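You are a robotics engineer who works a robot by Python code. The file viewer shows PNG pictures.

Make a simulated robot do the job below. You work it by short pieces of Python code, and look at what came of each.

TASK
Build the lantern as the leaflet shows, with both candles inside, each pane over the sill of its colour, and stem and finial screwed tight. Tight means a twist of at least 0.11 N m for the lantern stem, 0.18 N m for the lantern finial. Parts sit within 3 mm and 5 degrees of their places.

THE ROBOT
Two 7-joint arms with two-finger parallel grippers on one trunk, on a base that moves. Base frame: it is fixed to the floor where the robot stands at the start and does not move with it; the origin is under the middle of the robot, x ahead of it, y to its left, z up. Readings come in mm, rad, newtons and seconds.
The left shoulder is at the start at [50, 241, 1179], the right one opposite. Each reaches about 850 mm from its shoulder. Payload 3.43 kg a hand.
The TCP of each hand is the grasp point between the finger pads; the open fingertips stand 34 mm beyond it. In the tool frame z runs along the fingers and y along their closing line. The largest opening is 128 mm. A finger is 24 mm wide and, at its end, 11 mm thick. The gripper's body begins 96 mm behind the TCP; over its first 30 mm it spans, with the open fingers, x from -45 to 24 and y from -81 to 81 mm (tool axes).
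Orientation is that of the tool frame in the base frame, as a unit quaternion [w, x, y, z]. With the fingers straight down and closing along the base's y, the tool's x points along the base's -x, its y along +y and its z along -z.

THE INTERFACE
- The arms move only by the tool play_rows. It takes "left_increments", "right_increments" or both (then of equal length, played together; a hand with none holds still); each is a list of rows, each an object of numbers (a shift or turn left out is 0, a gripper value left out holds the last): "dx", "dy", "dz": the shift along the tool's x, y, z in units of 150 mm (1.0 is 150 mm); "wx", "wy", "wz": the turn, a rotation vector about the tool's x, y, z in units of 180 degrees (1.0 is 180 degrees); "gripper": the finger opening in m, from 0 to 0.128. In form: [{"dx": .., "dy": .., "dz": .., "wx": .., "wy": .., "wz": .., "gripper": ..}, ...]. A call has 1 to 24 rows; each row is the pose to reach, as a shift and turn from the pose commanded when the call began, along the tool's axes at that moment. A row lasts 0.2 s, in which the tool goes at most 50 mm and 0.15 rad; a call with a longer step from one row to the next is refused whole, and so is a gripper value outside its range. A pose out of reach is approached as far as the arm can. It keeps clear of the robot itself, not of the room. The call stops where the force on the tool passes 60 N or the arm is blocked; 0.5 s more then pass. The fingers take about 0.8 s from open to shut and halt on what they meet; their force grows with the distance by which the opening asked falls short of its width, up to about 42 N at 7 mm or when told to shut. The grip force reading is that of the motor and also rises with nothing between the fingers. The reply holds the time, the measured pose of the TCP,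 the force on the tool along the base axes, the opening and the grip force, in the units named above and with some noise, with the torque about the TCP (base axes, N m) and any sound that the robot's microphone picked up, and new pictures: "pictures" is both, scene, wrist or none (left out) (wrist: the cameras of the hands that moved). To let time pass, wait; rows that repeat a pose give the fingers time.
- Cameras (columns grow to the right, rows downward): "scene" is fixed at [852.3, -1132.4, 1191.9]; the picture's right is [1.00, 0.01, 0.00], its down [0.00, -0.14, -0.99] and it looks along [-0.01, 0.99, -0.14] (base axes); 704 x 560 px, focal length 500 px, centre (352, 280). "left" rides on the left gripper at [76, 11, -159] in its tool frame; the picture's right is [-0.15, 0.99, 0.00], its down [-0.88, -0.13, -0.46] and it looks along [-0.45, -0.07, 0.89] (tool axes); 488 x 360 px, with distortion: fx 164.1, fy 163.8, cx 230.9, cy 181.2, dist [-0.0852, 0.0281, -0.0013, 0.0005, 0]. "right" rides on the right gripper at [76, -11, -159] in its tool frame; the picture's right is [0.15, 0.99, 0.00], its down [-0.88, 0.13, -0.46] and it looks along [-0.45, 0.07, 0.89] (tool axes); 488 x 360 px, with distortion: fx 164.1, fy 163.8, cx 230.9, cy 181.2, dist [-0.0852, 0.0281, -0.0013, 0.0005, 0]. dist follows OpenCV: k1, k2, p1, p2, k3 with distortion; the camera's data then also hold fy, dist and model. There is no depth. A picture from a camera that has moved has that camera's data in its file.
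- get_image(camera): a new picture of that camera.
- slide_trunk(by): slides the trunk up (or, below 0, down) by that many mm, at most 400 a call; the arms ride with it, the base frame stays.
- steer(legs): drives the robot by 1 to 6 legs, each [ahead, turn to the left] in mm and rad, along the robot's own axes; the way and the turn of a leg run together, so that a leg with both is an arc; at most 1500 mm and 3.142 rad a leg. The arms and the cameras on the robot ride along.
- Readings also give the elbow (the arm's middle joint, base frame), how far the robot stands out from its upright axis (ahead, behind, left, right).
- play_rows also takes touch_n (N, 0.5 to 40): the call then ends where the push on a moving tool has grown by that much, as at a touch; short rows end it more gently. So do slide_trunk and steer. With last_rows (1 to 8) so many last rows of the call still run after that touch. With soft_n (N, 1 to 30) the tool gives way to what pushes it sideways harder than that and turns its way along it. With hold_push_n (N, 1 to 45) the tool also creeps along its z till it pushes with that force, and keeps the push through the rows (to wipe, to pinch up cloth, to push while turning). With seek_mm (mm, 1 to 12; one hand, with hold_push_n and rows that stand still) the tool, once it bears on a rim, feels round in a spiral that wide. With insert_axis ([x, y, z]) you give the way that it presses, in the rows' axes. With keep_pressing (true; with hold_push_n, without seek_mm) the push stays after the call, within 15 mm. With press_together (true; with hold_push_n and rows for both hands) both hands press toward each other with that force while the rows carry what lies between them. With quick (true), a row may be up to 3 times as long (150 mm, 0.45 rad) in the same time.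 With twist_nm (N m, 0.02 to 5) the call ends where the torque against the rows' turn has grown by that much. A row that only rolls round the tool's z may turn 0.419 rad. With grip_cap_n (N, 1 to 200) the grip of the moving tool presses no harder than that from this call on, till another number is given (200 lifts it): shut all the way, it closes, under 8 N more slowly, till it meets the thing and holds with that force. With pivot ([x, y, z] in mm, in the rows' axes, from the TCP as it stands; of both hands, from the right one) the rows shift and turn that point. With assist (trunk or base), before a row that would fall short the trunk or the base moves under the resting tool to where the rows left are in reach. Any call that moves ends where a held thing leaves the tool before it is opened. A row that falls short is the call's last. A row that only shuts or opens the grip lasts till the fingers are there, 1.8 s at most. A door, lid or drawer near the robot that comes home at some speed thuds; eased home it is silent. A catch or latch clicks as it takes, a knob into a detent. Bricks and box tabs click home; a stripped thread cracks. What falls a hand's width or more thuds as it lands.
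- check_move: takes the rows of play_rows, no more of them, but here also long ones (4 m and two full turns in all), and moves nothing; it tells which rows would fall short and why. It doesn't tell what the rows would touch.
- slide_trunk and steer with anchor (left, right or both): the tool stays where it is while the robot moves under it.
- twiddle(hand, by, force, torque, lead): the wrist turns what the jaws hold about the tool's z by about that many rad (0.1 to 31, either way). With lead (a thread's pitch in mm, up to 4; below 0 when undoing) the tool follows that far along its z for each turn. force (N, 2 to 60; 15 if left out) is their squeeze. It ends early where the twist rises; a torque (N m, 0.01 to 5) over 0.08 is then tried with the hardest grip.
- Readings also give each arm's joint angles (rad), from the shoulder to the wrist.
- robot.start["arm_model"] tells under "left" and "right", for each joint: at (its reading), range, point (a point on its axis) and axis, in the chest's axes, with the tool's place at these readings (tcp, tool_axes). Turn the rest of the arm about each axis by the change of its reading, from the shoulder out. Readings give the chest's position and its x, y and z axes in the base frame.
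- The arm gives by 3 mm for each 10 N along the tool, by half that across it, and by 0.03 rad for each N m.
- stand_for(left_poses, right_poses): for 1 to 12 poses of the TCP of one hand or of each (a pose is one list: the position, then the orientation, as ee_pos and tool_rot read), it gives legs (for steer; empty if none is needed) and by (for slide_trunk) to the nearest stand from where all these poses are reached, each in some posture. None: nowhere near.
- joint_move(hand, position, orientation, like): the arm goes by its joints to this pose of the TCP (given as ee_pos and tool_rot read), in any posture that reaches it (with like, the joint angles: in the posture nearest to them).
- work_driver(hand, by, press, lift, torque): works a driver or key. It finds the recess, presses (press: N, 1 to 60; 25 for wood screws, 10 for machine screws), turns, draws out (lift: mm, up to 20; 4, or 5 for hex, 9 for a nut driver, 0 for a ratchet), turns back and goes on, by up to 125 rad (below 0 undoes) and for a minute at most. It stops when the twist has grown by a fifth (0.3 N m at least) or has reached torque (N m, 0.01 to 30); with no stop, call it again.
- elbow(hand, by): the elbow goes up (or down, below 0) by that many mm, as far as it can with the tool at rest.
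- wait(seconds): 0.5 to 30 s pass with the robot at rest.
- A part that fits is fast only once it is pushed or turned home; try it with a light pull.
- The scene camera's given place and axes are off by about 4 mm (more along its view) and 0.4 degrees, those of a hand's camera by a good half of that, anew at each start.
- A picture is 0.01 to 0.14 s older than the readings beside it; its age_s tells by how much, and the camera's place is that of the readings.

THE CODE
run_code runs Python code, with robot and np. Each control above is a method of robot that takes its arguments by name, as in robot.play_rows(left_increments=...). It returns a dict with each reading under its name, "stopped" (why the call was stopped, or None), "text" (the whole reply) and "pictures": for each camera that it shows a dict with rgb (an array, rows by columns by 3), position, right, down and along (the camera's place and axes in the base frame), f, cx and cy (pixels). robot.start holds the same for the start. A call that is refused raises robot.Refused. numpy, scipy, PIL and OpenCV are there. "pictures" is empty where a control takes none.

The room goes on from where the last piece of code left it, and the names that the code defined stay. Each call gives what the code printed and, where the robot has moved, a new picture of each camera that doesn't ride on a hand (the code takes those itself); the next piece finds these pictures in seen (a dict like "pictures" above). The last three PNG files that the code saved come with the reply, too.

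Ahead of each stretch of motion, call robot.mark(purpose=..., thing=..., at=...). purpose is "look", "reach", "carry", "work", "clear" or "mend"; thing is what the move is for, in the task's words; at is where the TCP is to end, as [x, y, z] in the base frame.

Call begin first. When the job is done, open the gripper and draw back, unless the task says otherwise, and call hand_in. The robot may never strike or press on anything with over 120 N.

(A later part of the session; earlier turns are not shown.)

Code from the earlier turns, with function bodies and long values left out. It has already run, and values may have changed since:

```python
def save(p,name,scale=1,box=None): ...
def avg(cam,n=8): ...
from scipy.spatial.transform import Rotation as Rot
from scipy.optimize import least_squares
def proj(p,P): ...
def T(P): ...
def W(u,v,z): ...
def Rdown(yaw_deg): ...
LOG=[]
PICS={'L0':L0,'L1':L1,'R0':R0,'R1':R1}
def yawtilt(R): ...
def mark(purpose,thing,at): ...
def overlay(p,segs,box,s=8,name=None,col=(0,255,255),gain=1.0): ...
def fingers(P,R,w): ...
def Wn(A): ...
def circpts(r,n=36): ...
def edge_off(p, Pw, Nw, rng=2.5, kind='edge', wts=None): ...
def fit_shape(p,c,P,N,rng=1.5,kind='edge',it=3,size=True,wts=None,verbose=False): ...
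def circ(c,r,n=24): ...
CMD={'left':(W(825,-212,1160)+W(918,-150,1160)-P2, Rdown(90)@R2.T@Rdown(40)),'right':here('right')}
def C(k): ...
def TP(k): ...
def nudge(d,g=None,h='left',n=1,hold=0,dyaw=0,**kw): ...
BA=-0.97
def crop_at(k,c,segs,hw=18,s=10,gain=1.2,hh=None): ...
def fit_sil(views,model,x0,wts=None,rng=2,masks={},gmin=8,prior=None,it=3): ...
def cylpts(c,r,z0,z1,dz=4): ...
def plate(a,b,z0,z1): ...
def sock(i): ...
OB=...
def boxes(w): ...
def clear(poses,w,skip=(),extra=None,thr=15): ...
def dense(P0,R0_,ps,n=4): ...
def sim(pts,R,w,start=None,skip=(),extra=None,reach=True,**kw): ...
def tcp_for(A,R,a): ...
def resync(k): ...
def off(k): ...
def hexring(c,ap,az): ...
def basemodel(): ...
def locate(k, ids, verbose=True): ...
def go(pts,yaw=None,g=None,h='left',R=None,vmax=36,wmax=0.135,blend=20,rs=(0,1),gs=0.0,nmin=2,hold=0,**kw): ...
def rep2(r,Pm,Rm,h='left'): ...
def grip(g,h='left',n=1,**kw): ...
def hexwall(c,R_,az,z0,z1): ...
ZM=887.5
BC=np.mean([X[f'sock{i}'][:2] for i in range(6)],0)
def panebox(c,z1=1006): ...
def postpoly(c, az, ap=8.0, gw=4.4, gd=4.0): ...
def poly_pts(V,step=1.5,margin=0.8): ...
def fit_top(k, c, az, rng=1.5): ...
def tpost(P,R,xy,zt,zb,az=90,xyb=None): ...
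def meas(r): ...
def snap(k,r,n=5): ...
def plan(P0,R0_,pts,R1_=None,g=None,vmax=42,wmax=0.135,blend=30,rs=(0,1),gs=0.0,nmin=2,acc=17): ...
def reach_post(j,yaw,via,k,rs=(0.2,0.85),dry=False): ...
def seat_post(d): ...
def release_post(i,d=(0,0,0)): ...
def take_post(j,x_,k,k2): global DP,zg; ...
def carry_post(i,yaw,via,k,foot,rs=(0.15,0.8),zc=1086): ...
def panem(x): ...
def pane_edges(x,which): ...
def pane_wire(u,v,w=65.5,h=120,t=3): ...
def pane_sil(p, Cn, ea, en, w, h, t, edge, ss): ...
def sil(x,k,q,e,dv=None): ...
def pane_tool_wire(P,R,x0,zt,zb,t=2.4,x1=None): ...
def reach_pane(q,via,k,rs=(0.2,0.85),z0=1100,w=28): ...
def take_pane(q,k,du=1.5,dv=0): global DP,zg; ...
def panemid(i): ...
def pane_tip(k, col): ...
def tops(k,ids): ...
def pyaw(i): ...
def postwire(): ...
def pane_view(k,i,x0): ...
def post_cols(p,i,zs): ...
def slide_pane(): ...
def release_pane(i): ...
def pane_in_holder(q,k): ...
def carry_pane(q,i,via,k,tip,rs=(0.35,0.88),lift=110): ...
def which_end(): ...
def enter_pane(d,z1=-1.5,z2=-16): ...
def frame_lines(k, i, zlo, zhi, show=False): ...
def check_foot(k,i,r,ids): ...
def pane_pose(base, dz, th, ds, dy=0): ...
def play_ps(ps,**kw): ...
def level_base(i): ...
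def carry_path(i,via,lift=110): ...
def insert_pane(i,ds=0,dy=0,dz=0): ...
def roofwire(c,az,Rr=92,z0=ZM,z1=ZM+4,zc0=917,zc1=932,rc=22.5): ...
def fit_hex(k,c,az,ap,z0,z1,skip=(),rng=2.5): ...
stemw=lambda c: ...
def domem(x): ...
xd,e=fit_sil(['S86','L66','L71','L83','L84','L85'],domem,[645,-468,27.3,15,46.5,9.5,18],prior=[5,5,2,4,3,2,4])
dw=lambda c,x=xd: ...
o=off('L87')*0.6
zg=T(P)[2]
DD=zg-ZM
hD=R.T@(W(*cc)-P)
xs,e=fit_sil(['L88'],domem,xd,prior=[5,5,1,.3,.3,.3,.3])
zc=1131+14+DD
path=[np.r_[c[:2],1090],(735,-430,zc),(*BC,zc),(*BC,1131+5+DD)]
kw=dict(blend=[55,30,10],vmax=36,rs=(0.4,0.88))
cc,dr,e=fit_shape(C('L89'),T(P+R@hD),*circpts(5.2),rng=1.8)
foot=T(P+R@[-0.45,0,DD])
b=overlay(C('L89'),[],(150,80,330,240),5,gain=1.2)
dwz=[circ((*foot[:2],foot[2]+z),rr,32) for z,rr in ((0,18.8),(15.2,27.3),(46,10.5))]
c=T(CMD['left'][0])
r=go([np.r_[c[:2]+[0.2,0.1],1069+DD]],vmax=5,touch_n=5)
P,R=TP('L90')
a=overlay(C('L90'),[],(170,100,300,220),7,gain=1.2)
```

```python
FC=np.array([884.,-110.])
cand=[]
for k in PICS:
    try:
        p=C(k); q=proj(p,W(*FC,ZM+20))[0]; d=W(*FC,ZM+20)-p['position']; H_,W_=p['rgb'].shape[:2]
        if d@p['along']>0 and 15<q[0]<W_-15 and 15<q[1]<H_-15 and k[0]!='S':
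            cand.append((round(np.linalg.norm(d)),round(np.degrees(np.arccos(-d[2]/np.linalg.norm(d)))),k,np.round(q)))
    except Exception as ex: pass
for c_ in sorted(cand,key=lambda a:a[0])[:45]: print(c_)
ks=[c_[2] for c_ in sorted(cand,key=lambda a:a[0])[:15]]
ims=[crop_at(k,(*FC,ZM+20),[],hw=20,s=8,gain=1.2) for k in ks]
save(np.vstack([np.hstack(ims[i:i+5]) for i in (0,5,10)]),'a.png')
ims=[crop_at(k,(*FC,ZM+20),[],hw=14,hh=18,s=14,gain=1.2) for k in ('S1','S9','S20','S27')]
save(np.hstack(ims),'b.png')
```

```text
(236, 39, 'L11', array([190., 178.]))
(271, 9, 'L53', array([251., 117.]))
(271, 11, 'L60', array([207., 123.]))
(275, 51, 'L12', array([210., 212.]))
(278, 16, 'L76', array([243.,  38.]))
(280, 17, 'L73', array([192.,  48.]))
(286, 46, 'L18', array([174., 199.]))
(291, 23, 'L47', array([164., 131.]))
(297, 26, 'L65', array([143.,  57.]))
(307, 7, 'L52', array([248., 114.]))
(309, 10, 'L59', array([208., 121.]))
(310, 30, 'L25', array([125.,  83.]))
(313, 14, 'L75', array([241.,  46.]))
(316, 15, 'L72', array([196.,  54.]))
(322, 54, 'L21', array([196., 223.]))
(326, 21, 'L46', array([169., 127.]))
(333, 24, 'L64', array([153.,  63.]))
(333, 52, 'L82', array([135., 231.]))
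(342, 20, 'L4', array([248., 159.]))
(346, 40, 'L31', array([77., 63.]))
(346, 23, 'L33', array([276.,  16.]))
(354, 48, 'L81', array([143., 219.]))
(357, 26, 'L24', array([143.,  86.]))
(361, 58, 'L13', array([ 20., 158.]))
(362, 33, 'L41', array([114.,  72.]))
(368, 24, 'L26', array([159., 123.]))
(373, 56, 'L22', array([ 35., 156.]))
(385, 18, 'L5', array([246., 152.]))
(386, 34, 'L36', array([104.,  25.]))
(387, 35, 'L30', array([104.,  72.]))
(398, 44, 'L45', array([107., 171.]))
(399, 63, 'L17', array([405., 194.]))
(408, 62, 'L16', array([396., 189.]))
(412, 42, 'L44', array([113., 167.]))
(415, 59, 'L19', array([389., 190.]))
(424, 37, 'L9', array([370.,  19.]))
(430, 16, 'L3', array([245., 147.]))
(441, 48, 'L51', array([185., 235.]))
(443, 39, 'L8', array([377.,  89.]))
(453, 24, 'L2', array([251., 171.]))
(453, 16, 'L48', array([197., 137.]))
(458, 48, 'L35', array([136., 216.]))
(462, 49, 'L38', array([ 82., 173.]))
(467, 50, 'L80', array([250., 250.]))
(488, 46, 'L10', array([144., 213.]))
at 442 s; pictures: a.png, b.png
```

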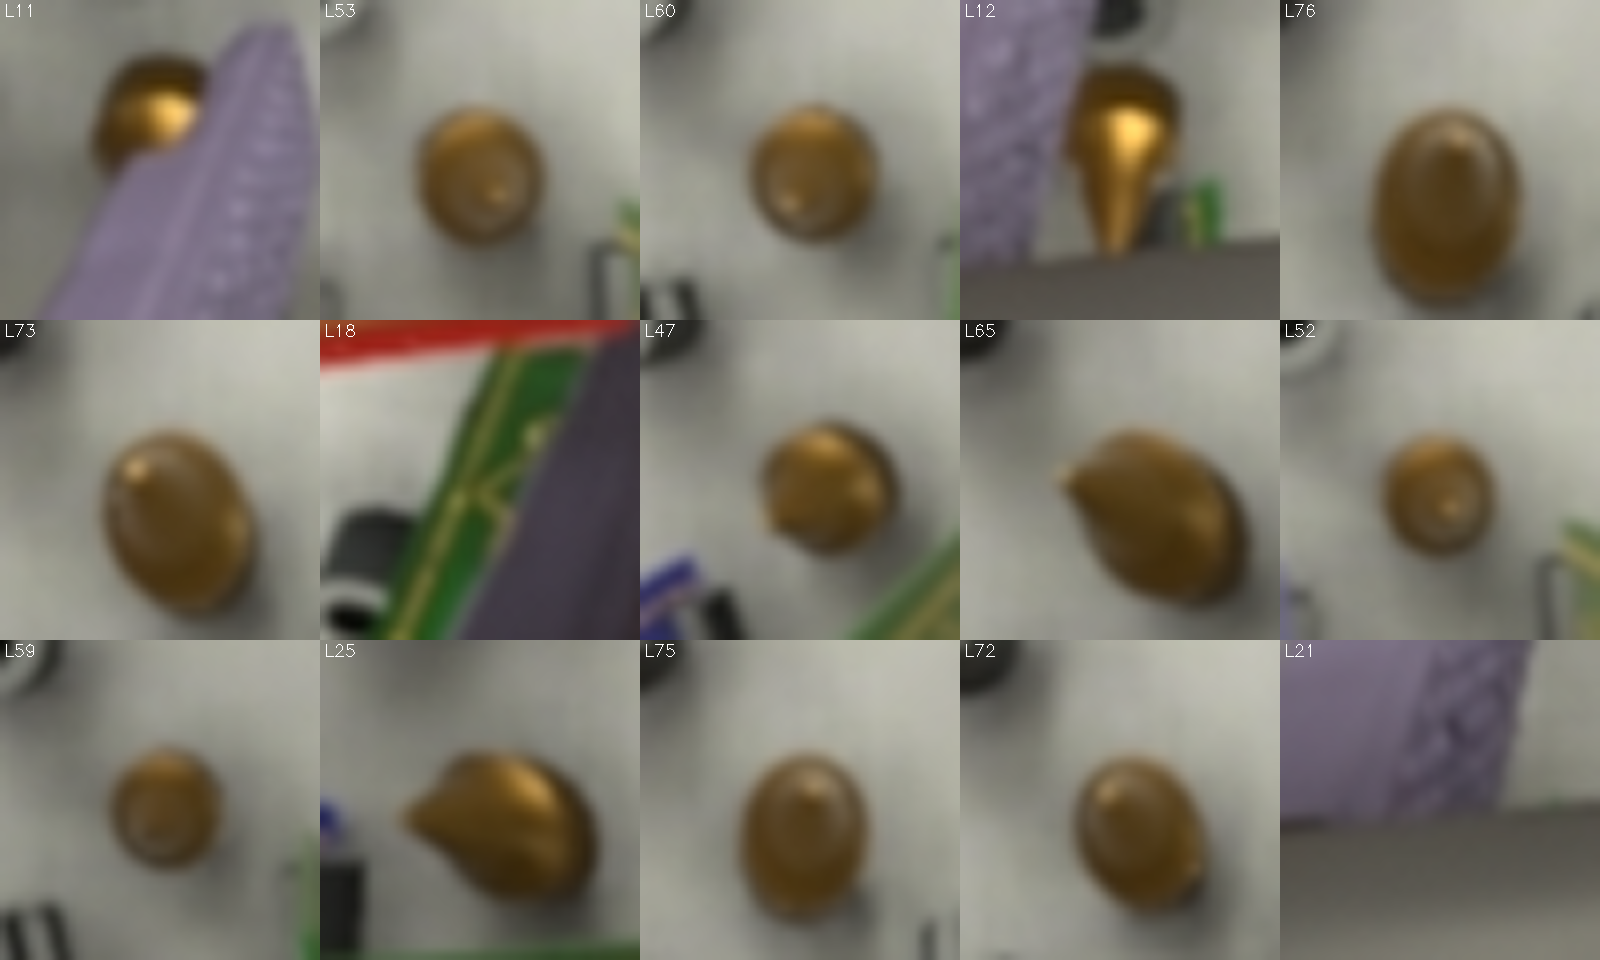

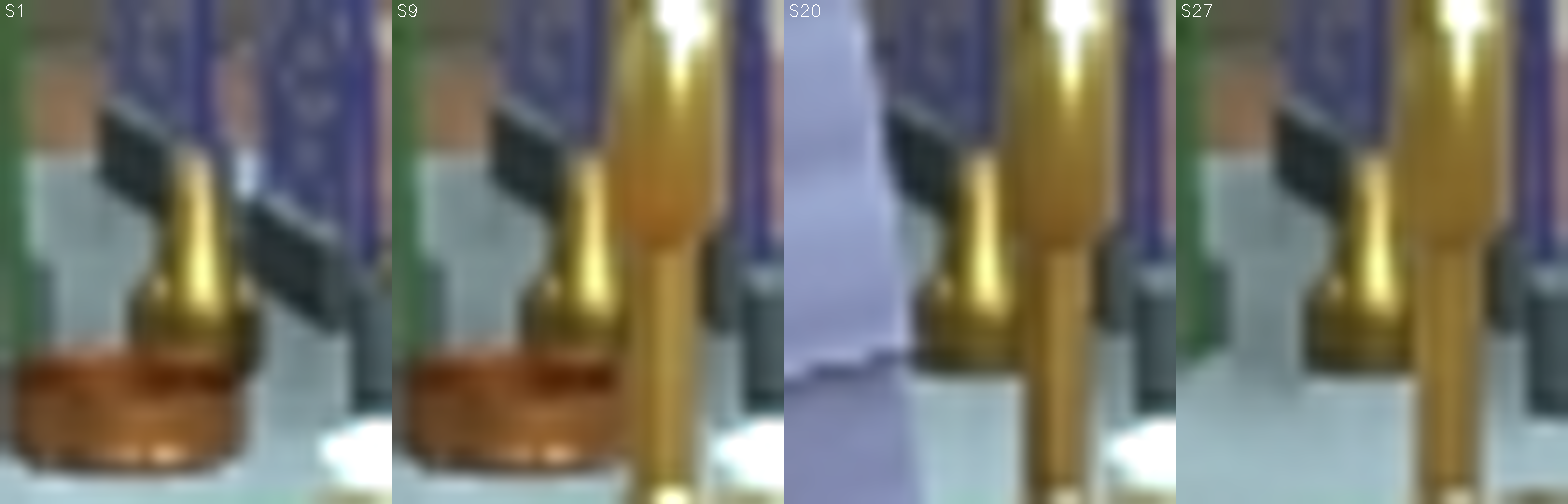

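```python
def finm(x):
    u,v,rb,hb,h=x; return np.vstack([circ((u,v,ZM),rb,72),circ((u,v,ZM+hb),rb,72),circ((u,v,ZM+h-1.5),1.8,24),circ((u,v,ZM+h),0.6,24)])
xf,e=fit_sil(['L53','L60','L76','L73','L47','L65','L52','L59','L25','L75','L72','L64'],finm,[884,-110,12.8,12,43],prior=[5,5,2,4,4],rng=2); print(xf,e)
FC=xf[:2]
fw=lambda c,z0=ZM,x=xf:[circ((*c,z0),x[2],32),circ((*c,z0+x[3]),x[2],32),circ((*c,z0+x[4]),1,8)]
ims=[crop_at(k,(*FC,ZM+20),fw(FC),hw=16,s=12,gain=1.2) for k in ('L12','L65','L25','L76')]
ims2=[crop_at(k,(*FC,ZM+20),fw(FC),hw=16,s=12,gain=1.2) for k in ('S1','S27','L60','L47')]
save(np.vstack([np.hstack(ims),np.hstack(ims2)]),'a.png')
OB['domeset']=np.vstack([T(q) for z,rr in ((1075,19),(1089,27.5),(1105,21),(1120,10.5)) for q in circ((*BC,z),rr)])
print(OB['holder'].min(0),OB['holder'].max(0))
# earlier stem screwing, for reference
for l in LOG:
    if 'roll' in l['text'] or 'twi' in l['text']: print([x for x in l['text'].split('\n') if not x.startswith(('right_','trunk','robot x','stands','chest'))]); print()
```

```text
[ 884.04 -106.19   12.54   14.05   39.43] 0.31
[ 903.  -161.   886.3] [ 925.  -139.   908.3]
['t: 96.4', 'left_ee_pos: [881.9, -147.3, 1087.7]', 'left_tool_rot: [0.0, 0.275, 0.961, 0.0]', 'left_wrist_force: [0.0, -0.4, -0.4]', 'left_mean force: [-0.28, -0.15, 0.14]', 'left_ft_torque: [0.01, -0.01, -0.03]', 'left_grip_width: 17.4', 'left_gripper_force: 0.1', 'left_joint angles: [1.62, 0.483, -1.319, 1.543, -1.532, 1.845, -2.681]', 'left_elbow: [713.4, 88.6, 1241.6]', 'stops so far: 1', 'fingers rolled: 19.199', 'strokes: 7']

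['t: 133.8', 'left_ee_pos: [881.4, -147.1, 1087.2]', 'left_tool_rot: [0.001, 0.965, -0.264, 0.006]', 'left_wrist_force: [-0.1, -1.1, -0.1]', 'left_mean force: [0.08, 0.18, -0.01]', 'left_ft_torque: [0.02, 0.02, 0.01]', 'left_grip_width: 17.2', 'left_gripper_force: 0.0', 'left_joint angles: [1.613, 0.49, -1.312, 1.559, -1.541, 1.841, 0.49]', 'left_elbow: [713.6, 89.1, 1239.4]', 'stops so far: 1', 'fingers rolled: 3.037', 'strokes: 5', 'stopped: the twist at the wrist rose to the torque asked for']
at 442 s; pictures: a.png
```

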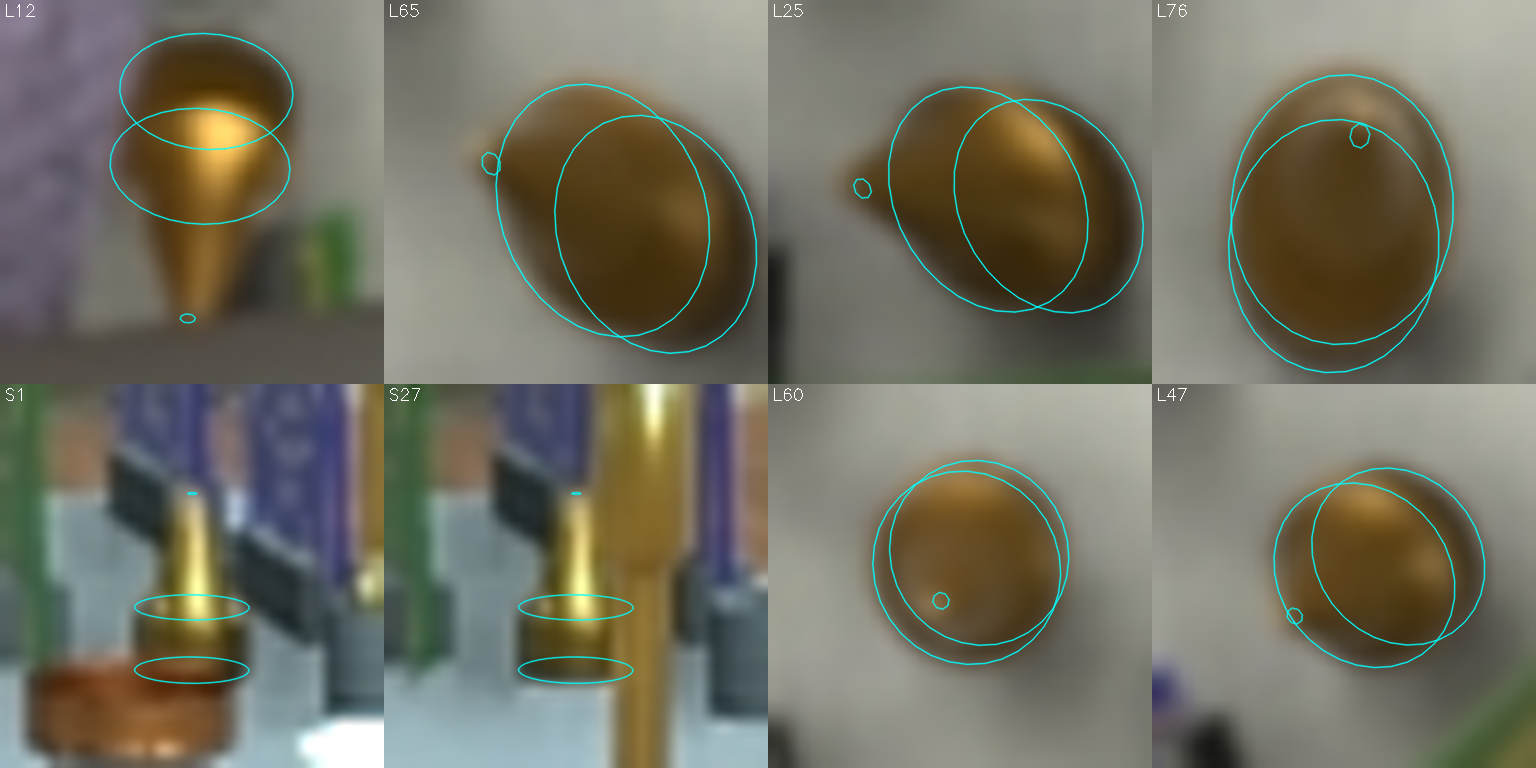

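```python
for l in LOG:
    if l['t']<140 and l['t']>20:
        q=np.array(l['left_tool_rot']); Rm=Rot.from_quat([*q[1:],q[0]]).as_matrix()
        print(l['t'],T(l['left_ee_pos']),round(yawtilt(Rm)[0]),T(l['left_wrist_force']),T(l['left_ft_torque']),l['left_grip_width'],l['left_gripper_force'],l['left_joint angles'][6],[x[:150] for x in l['text'].split('\n') if not x.startswith(('t:','left_','right_','trunk','robot x','stands','chest','stops','left joints','right joints'))])
```

```text
21.0 [ 913.11 -150.02 1113.8 ] 90 [-0.55  0.27 -1.  ] [-0.02  0.02  0.01] 8.9 41.8 -1.004 []
23.7 [ 800.83 -397.01 1112.  ] 150 [ 0.31 -0.72 -1.2 ] [ 0.   -0.03 -0.04] 8.9 42.2 0.733 []
26.0 [ 802.5  -396.68 1091.9 ] 150 [-0.85 -0.06 -1.3 ] [ 0.05  0.07 -0.02] 8.9 42.0 0.735 []
27.4 [ 802.45 -396.14 1092.3 ] 150 [-2.11  0.64  0.3 ] [0.07 0.08 0.02] 8.9 42.0 0.738 ["stopped in row 4 (left hand): the force on the tool changed by as much as was asked; the commanded pose now lies on the row's line, as far along as th"]
29.7 [ 800.92 -395.68 1089.9 ] -28 [-6.3   1.28  0.8 ] [0.06 0.22 0.01] 8.9 41.9 -2.328 []
30.3 [ 800.85 -395.55 1089.8 ] -28 [-1.67  1.03  3.  ] [ 0.11  0.21 -0.03] 8.9 42.7 -2.325 []
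96.4 [ 801.69 -395.91 1087.7 ] -49 [-0.12 -0.38 -0.4 ] [ 0.01 -0.01 -0.03] 17.4 0.1 -2.681 ['fingers rolled: 19.199', 'strokes: 7']
133.8 [ 801.26 -395.57 1087.2 ] 133 [-0.41 -1.02 -0.1 ] [0.02 0.01 0.01] 17.2 0.0 0.49 ['fingers rolled: 3.037', 'strokes: 5', 'stopped: the twist at the wrist rose to the torque asked for']
136.6 [ 858.36 -169.11  950.1 ] 135 [0.31 0.33 0.1 ] [ 0.01 -0.    0.01] 56.0 0.1 -0.021 []
138.2 [ 917.99 -208.95  941.7 ] 135 [ 0.19 -0.06  1.  ] [-0.   -0.01 -0.02] 56.0 0.1 -0.173 []
139.4 [ 918.87 -210.88  927.5 ] 135 [ 0.04 -1.26  0.  ] [ 0.02 -0.01 -0.03] 56.0 0.0 -0.183 []
at 442 s; pictures: none, as the robot has not moved
```

```python
OB['ph1']=np.vstack([plate((851.2+s,-95),(851.2+s,-33),ZM,ZM+22) for s in (-6,7)]); OB['ph2']=np.vstack([plate((921.4+s,-95),(921.4+s,-33),ZM,ZM+22) for s in (-6,7)])
OB['finial']=np.vstack([T(q) for z,rr in ((ZM+2,12.5),(ZM+13,12.5),(ZM+25,6),(ZM+41,1)) for q in circ((*FC,z),rr)])
c=T(CMD['left'][0]); path=[c+[0,0,14],(806,-335,1130),(870,-170,1080),(*FC,1020),(*FC,975)]
kw=dict(rs=(0.2,0.85),blend=[10,30,60,25],vmax=40)
sim(path,Rdown(178),68,**kw); sim([(*FC,923.5)],Rdown(178),37,start=(W(*FC,975),Rdown(178)))
mark('clear','dome',(802,-396,1125))
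r=nudge((0,0,0),g=68,n=1,hold=1)
mark('reach','finial',(*FC,923.5))
r=go(path,yaw=178,g=37,gs=0.45,**kw)
snap('L91',r); P,R=TP('L91')
xs,e=fit_sil(['L91'],finm,xf,prior=[5,5,1,1,3]); print(xs,e,off('L91'))
a=overlay(C('L91'),fingers(P,R,37)+fw(FC),(190,110,280,200),9,gain=1.3); b=overlay(C('L91'),[],(190,110,280,200),9,gain=1.3); save(np.hstack([a,b]),'a.png')
PICS['S91']=avg('scene',8); save(crop_at('S91',(*BC,1090),stemw(BC),hw=50,hh=35,s=12),'b.png')
```

```text
19 rows every row is in reach {'roofset': (13.1, 'tip1', 0), 'domeset': (6.0, 'tip1', 5)}
4 rows every row is in reach {'finial': (6.0, 'tip1', 10), 'holder': (12.7, 'tip1', 15), 'ph1': (14.5, 'tip-1', 8)}
t=443.2 stop=None
  at=[ 801.59 -395.75 1111.46] cmd=[ 802.23 -395.96 1111.6 ] yaw=88.89 tilt=[-0.32  0.22] F=[0.84 0.37 0.  ] M=[-0.    0.03  0.01] w=68.2 gf=0.0 q=[1.995, 0.475, -1.777, 1.508, -1.194, 1.595, -0.353]
t=447.5 stop=None
  at=[ 883.6  -106.63  974.88] cmd=[ 884.04 -106.19  975.  ] yaw=178.18 tilt=[-0.32  0.01] F=[-0.09 -0.29  1.  ] M=[-0.01  0.01 -0.01] w=37.1 gf=0.0 q=[1.871, 1.054, -2.037, 1.435, -1.393, 1.396, 0.539]
[ 883.89 -107.13   12.53   14.11   39.43] 0.15 [0.45 0.44 0.12]
at 448 s; pictures: scene, a.png, b.png
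```

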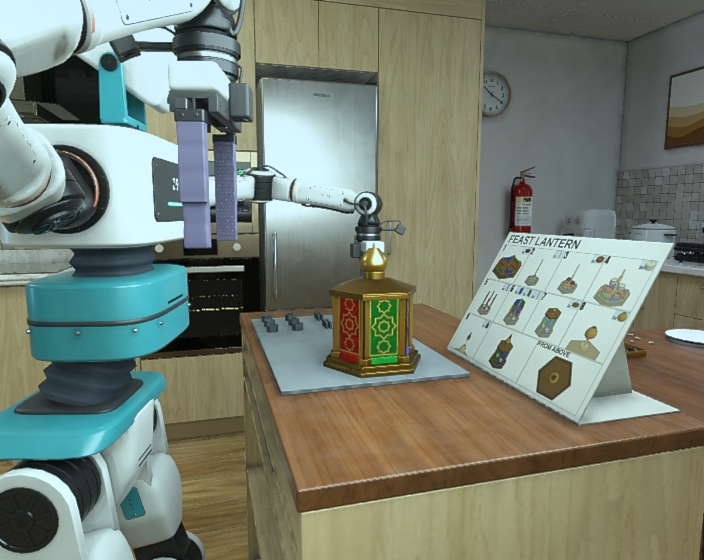

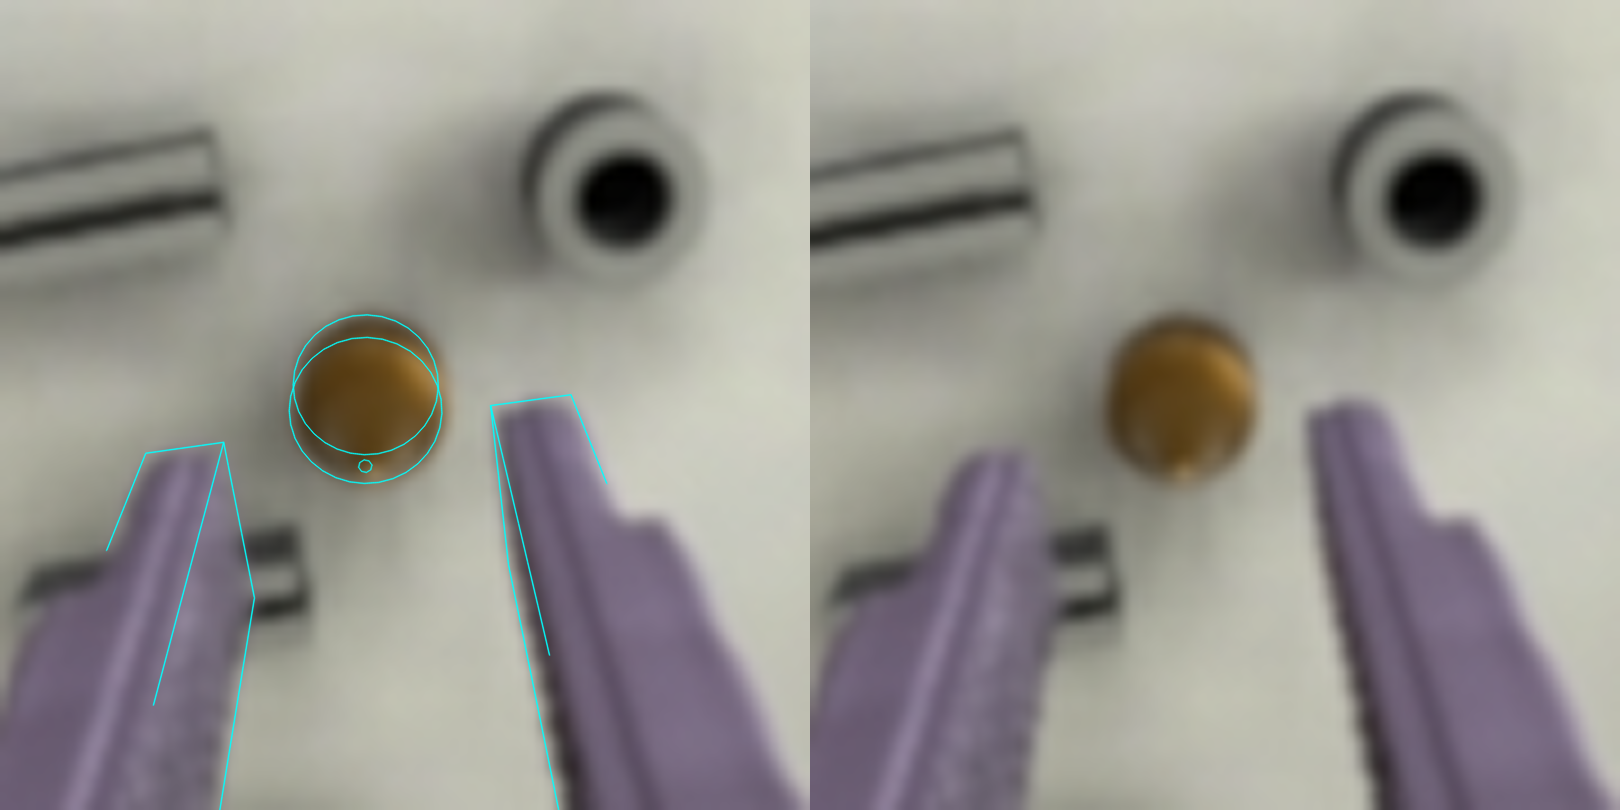

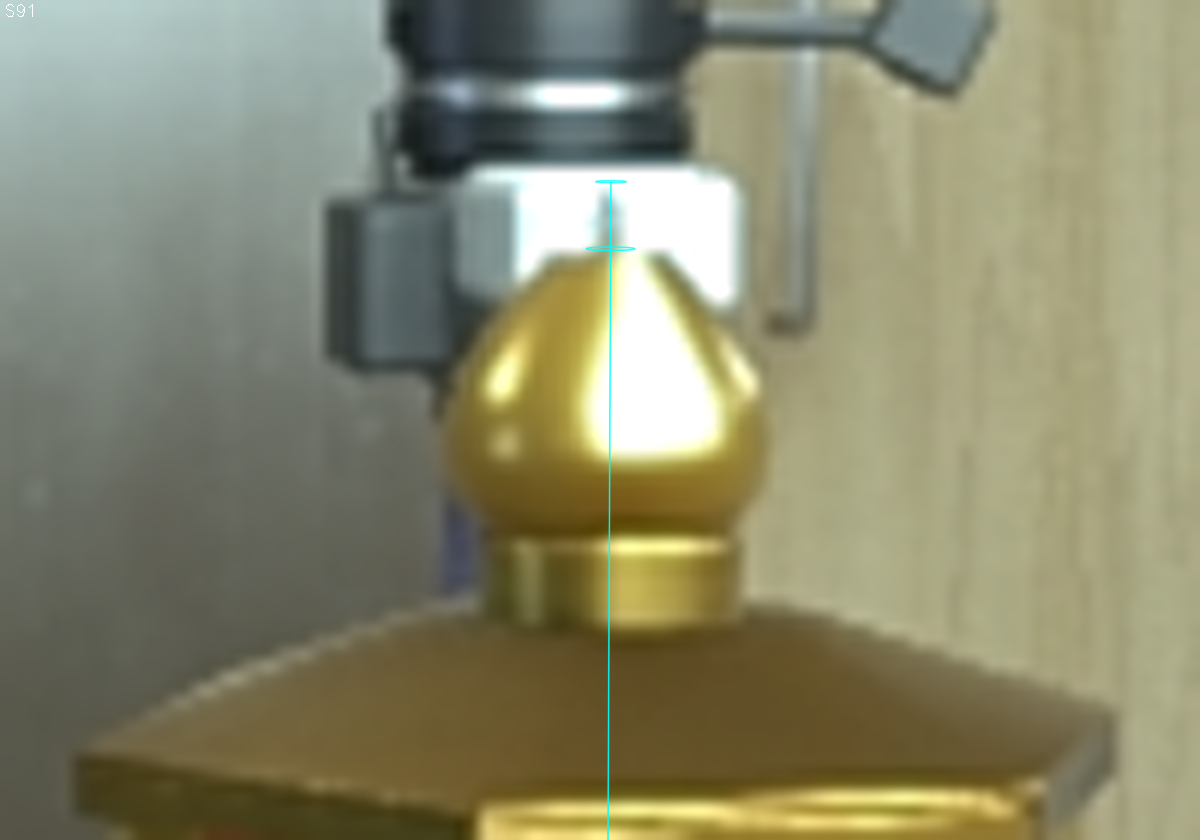

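```python
c=T(CMD['left'][0]); t_=c[:2]+[0.45,-0.5]
r=go([np.r_[t_,955],np.r_[t_,923.3]],vmax=15,blend=4)
r=grip(0,grip_cap_n=200)
snap('L92',r); P,R=TP('L92'); zg=T(P)[2]; DF=zg-ZM
xs,e=fit_sil(['L92'],finm,np.r_[T(P)[:2],xf[2:]],prior=[5,5,.3,.5,2]); fo=R.T@(W(*xs[:2],ZM)-P); print(xs,e,fo,DF)
a=overlay(C('L92'),fingers(P,R,25)+fw(xs[:2]),(200,130,270,210),11,gain=1.4); b=overlay(C('L92'),[],(200,130,270,210),11,gain=1.4); save(np.hstack([a,b]),'a.png')
del OB['finial']
c=T(CMD['left'][0]); zc=1131+16+DF
path=[np.r_[c[:2],1010],(835,-280,zc),(*BC,zc),(*BC,1131+4+DF)]
kw=dict(blend=[50,50,10],vmax=40,rs=(0.3,0.88))
sim(path,Rdown(178),25,extra={'fin':([-13,-13,DF-41],[13,13,DF])},**kw)
```

```text
t=448.8 stop=None
  at=[ 884.85 -106.39  923.25] cmd=[ 884.49 -106.69  923.3 ] yaw=178.12 tilt=[-0.26  0.01] F=[-0.3  0.4  0.4] M=[ 0.   -0.05 -0.03] w=37.1 gf=0.0 q=[1.775, 1.031, -2.079, 1.41, -1.405, 1.267, 0.534]
t=449.6 stop=None
  at=[ 884.69 -106.18  923.3 ] cmd=[ 884.49 -106.69  923.3 ] yaw=178.15 tilt=[-0.22 -0.01] F=[-0.69 -0.21  0.4 ] M=[ 0.01 -0.06  0.03] w=24.6 gf=42.3 q=[1.775, 1.033, -2.079, 1.412, -1.407, 1.267, 0.536]
[ 884.32 -106.12   12.62   13.79   39.5 ] 0.36 [-0.23 -0.06 35.8 ] 35.79699503659447
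15 rows every row is in reach {'ph1': (13.7, 'fin', 5), 'stem': (5.0, 'fin', 59)}
at 450 s; pictures: scene, a.png
```

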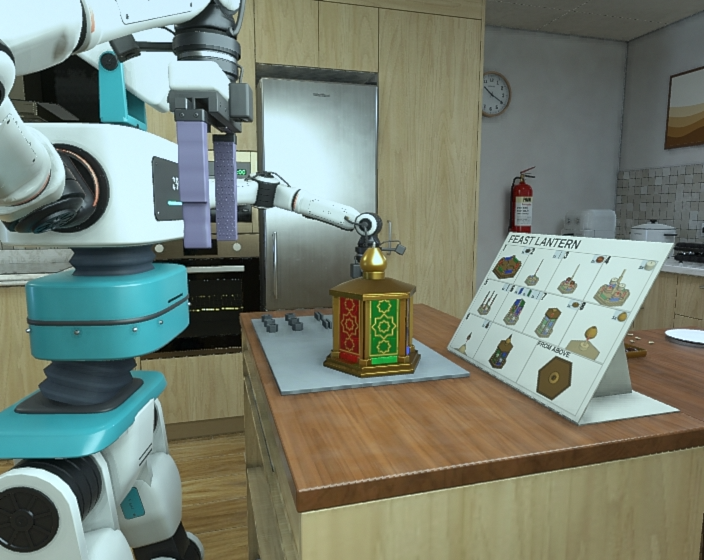

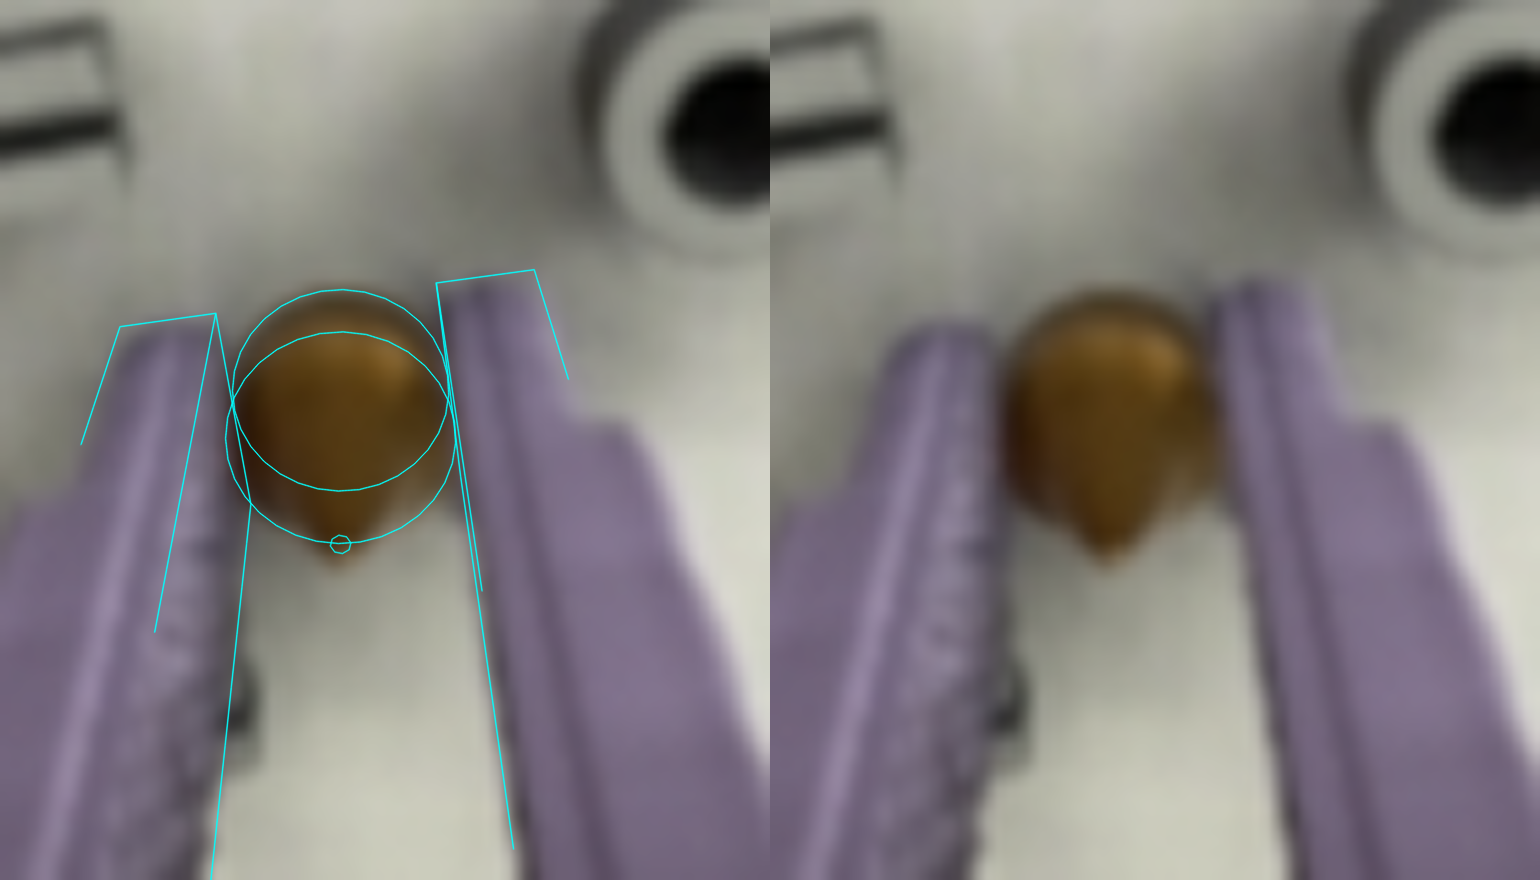

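```python
mark('carry','finial',(*BC,1124+DF))
r=go(path,yaw=178,**kw)
snap('L93',r); P,R=TP('L93')
print('roof',fit_hex('L93',BC,BA,78.3,1029.7,1040,())); foot=T(P+R@[-0.23,-0.06,DF]); print('finial foot',foot)
a=overlay(C('L93'),roofwire(BC,BA,90.3,1029.7,1041,1059.7,1074.2,22)[:2]+[circ((*BC,1089),27.3,48)]+fw(foot[:2],foot[2]),(150,80,330,240),5,gain=1.2); b=overlay(C('L93'),[],(150,80,330,240),5,gain=1.2); save(np.hstack([a,b]),'a.png')
PICS['S93']=avg('scene',8)
save(np.hstack([crop_at('S93',(*BC,1135),stemw(BC)+fw(foot[:2],foot[2]),hw=20,hh=25,s=18),crop_at('S93',(*BC,1135),[],hw=20,hh=25,s=18)]),'b.png')
```

```text
t=453.0 stop=None
  at=[ 801.74 -397.09 1170.02] cmd=[ 802.04 -396.06 1170.8 ] yaw=178.20 tilt=[-0.25 -0.03] F=[-0.03 -0.1  -0.4 ] M=[0.01 0.01 0.  ] w=24.6 gf=42.3 q=[2.142, 0.428, -1.834, 1.408, -1.059, 1.649, 1.14]
roof (array([ 803.04, -396.45]), np.float64(-1.0), np.float64(78.16), 0.8)
finial foot [ 801.36 -397.04 1134.22]
at 453 s; pictures: scene, a.png, b.png
```

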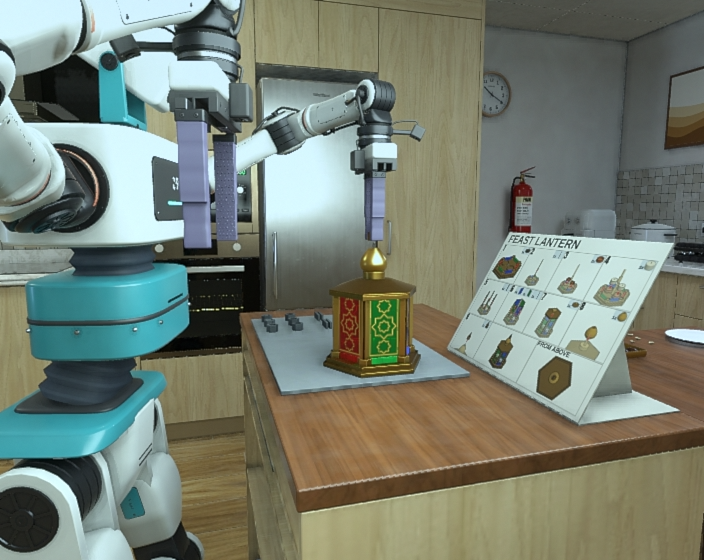

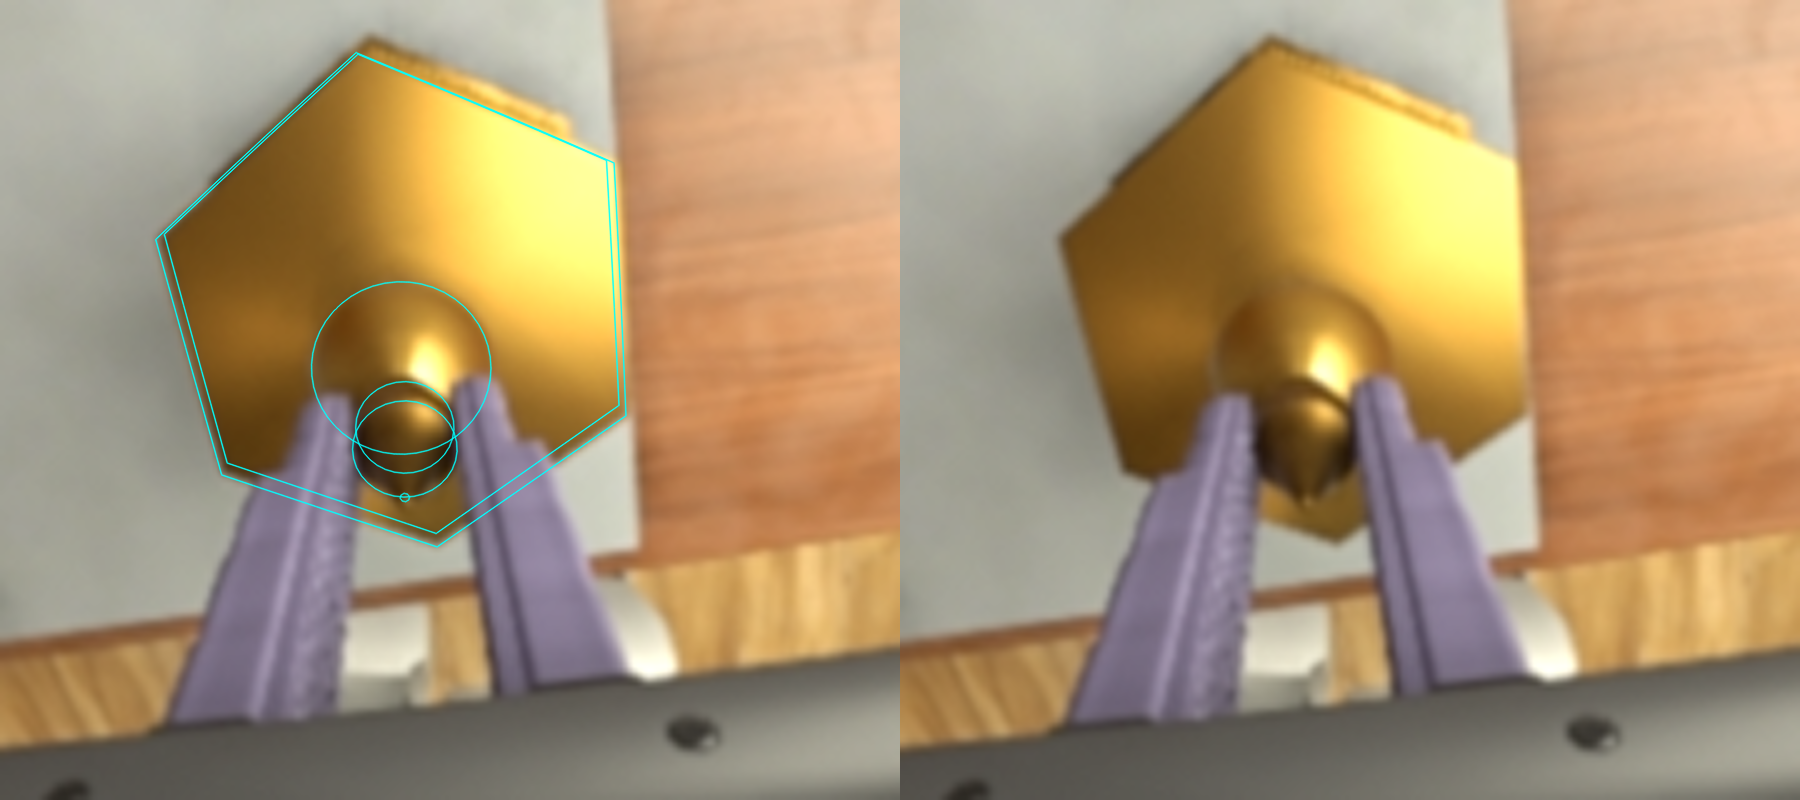

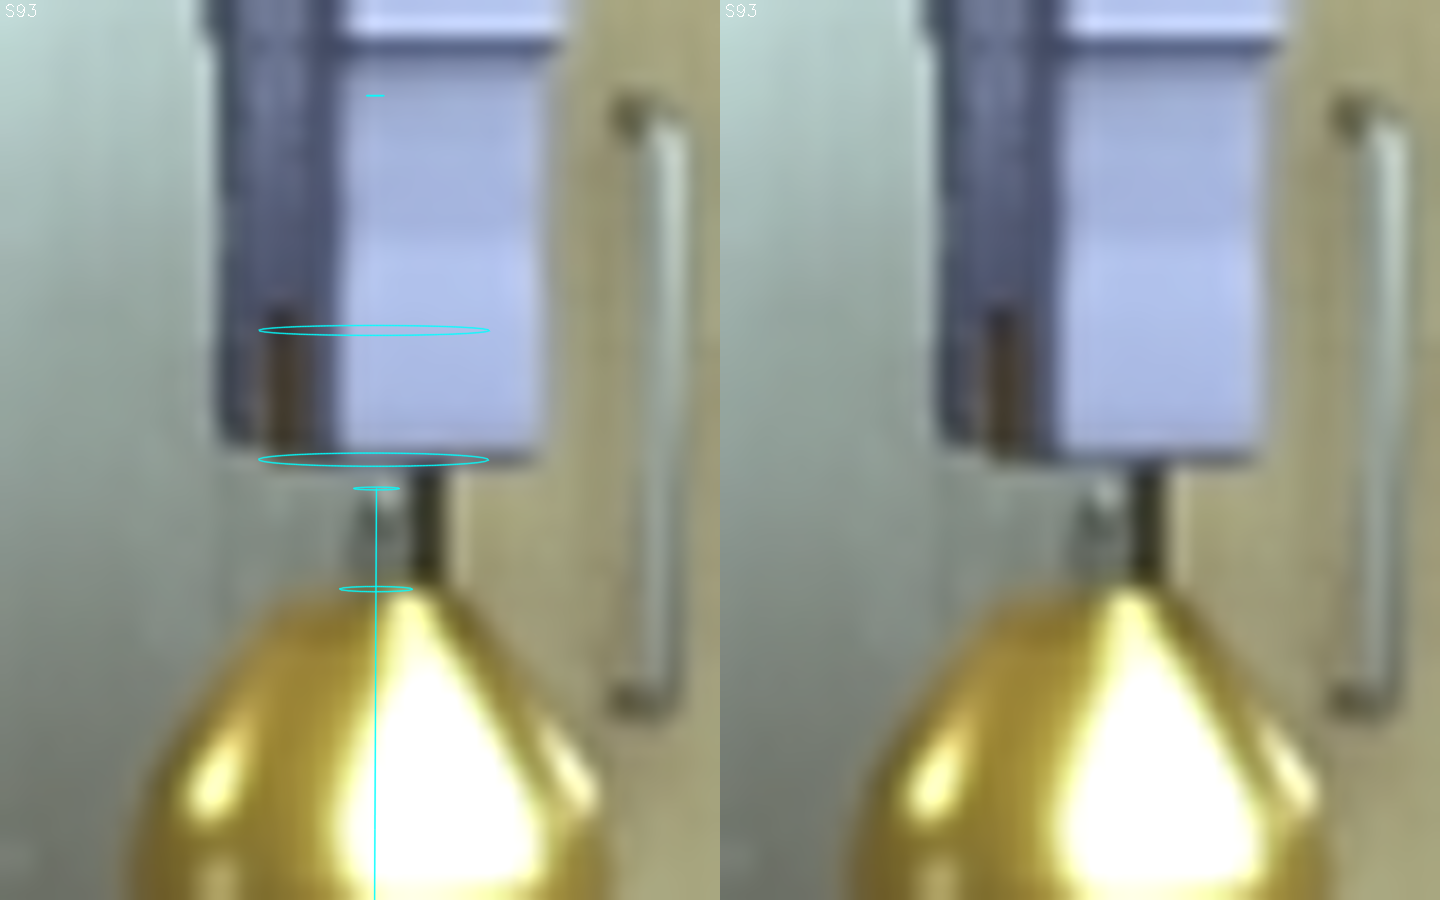

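```python
def fit_hex2(k,sides,ap=78.3,z=1040.5,fr={}):
    p=C(k); c=np.array(BC,float)
    for it in range(3):
        Ps=[];Ns=[]
        for j,(lo,hi) in sides:
            a=np.radians(BA+30+60*j); nn=np.array([np.cos(a),np.sin(a),0]); tt=np.array([-np.sin(a),np.cos(a),0])
            for s_ in np.linspace(lo,hi,9): Ps.append(ap*nn+tt*s_*ap*np.tan(np.pi/6)); Ns.append(nn)
        Ps=np.array(Ps);N=np.array(Ns)
        _,d,g,_=edge_off(p,Wn(np.r_[c,z]+Ps),Wn(N),1.8,'proj',[-0.6,0,1.])
        if it==0: print(np.round(d.reshape(-1,9),1))
        A=np.c_[N[:,:2],np.ones(len(N))]; s=least_squares(lambda x:A@x-d,np.zeros(3),loss='soft_l1',f_scale=0.3); c+=s.x[:2]; ap+=s.x[2]
    return c,ap
print(fit_hex2('L93',[(0,(0.6,0.95)),(1,(-0.85,0.85)),(2,(-0.9,-0.65)),(2,(0.55,0.9)),(3,(0.45,0.9)),(4,(-0.8,0.8)),(5,(-0.95,-0.7))]))
a=np.radians(np.arange(-80,81,8)); N=np.c_[np.cos(a),np.sin(a),0*a]
_,d,g,_=edge_off(C('L93'),Wn(np.r_[BC,1091]+27.2*N),Wn(N),2,'edge'); print(np.round(d,1),np.round(g))
```

```text
[[-0.6 -0.6 -0.4 -0.4 -0.5 -0.6 -0.6 -0.6 -0.5]
 [-1.2 -0.9 -0.7 -0.8 -0.7 -1.  -0.9 -1.1 -1.1]
 [-1.4 -1.3 -1.2 -1.2 -1.3 -1.4 -2.  -5.1 -5.1]
 [-0.9 -1.1 -1.1 -0.8 -1.1 -1.4 -1.1 -1.1 -1.3]
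 [-0.4 -0.3 -0.3 -0.3 -0.1 -0.1 -0.1 -0.  -0.1]
 [-0.8 -1.4 -1.3 -1.2 -1.8 -1.9  3.9  3.9  3.8]
 [ 0.7  1.1  1.5  1.5  1.4  1.3  1.2  1.3  1.6]]
(array([ 802.66, -397.15]), np.float64(78.16114234169336))
[ 1.   1.   0.8  0.9  0.9  0.9  1.   1.2  1.7  2.7  3.6  3.6 -1.   0.1 -0.2 -0.1 -0.1 -0.1 -1.1 -1.6  1.2] [25. 32. 33. 35. 31. 28. 23. 17. 11.  9.  0.  0.  2.  8. 13. 12. 14. 16. 14. 12. 10.]
at 453 s; pictures: none, as the robot has not moved
```

```python
c=T(CMD['left'][0]); d=np.array([0.8,0.25])
r=go([c+[*d,-1],c+[*d,-15]],vmax=2.0,blend=0.5,touch_n=3.5)
snap('L94',r); P,R=TP('L94'); foot=T(P+R@[-0.23,-0.06,DF]); print('finial foot',foot)
print(fit_hex2('L94',[(0,(0.6,0.95)),(1,(-0.85,0.85)),(2,(-0.9,-0.65)),(2,(0.55,0.9)),(3,(0.45,0.9)),(4,(-0.8,0.8)),(5,(-0.95,-0.7))]))
PICS['S94']=avg('scene',8)
save(np.hstack([crop_at('S94',(*BC,1135),stemw(BC)+fw(foot[:2],foot[2]),hw=20,hh=25,s=18),crop_at('S94',(*BC,1135),[],hw=20,hh=25,s=18)]),'b.png')
```

```text
t=455.1 stop=stopped in row 8 (left hand): the force on the tool changed by as much as was asked; the comman
  at=[ 802.13 -396.01 1159.34] cmd=[ 802.84 -395.81 1159.36] yaw=178.10 tilt=[-0.43 -0.04] F=[-2.08  0.73 -0.3 ] M=[ 0.02  0.01 -0.02] w=24.6 gf=41.9 q=[2.124, 0.435, -1.841, 1.424, -1.07, 1.63, 1.143]
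finial foot [ 801.63 -395.97 1123.55]
[[-0.5 -0.5 -0.5 -0.4 -0.5 -0.5 -0.5 -0.6 -0.7]
 [-0.5 -0.4 -0.2 -0.2 -0.2 -0.1 -0.2 -0.4 -0.4]
 [-0.5 -0.4 -0.4 -0.4 -0.2 -0.3 -1.6 -5.  -5. ]
 [ 0.1 -0.  -0.  -0.  -0.  -0.  -0.  -0.  -0.1]
 [-0.1 -0.  -0.1 -0.1  0.1 -0.   0.1  0.2  0.1]
 [-0.  -2.1  2.4  2.9  3.1  3.5  3.5  3.6  3.4]
 [-1.6  0.1  0.4  0.7  0.7  0.7  0.7  1.   1. ]]
(array([ 802.1 , -396.71]), np.float64(78.40236952437232))
at 455 s; pictures: scene, b.png
```

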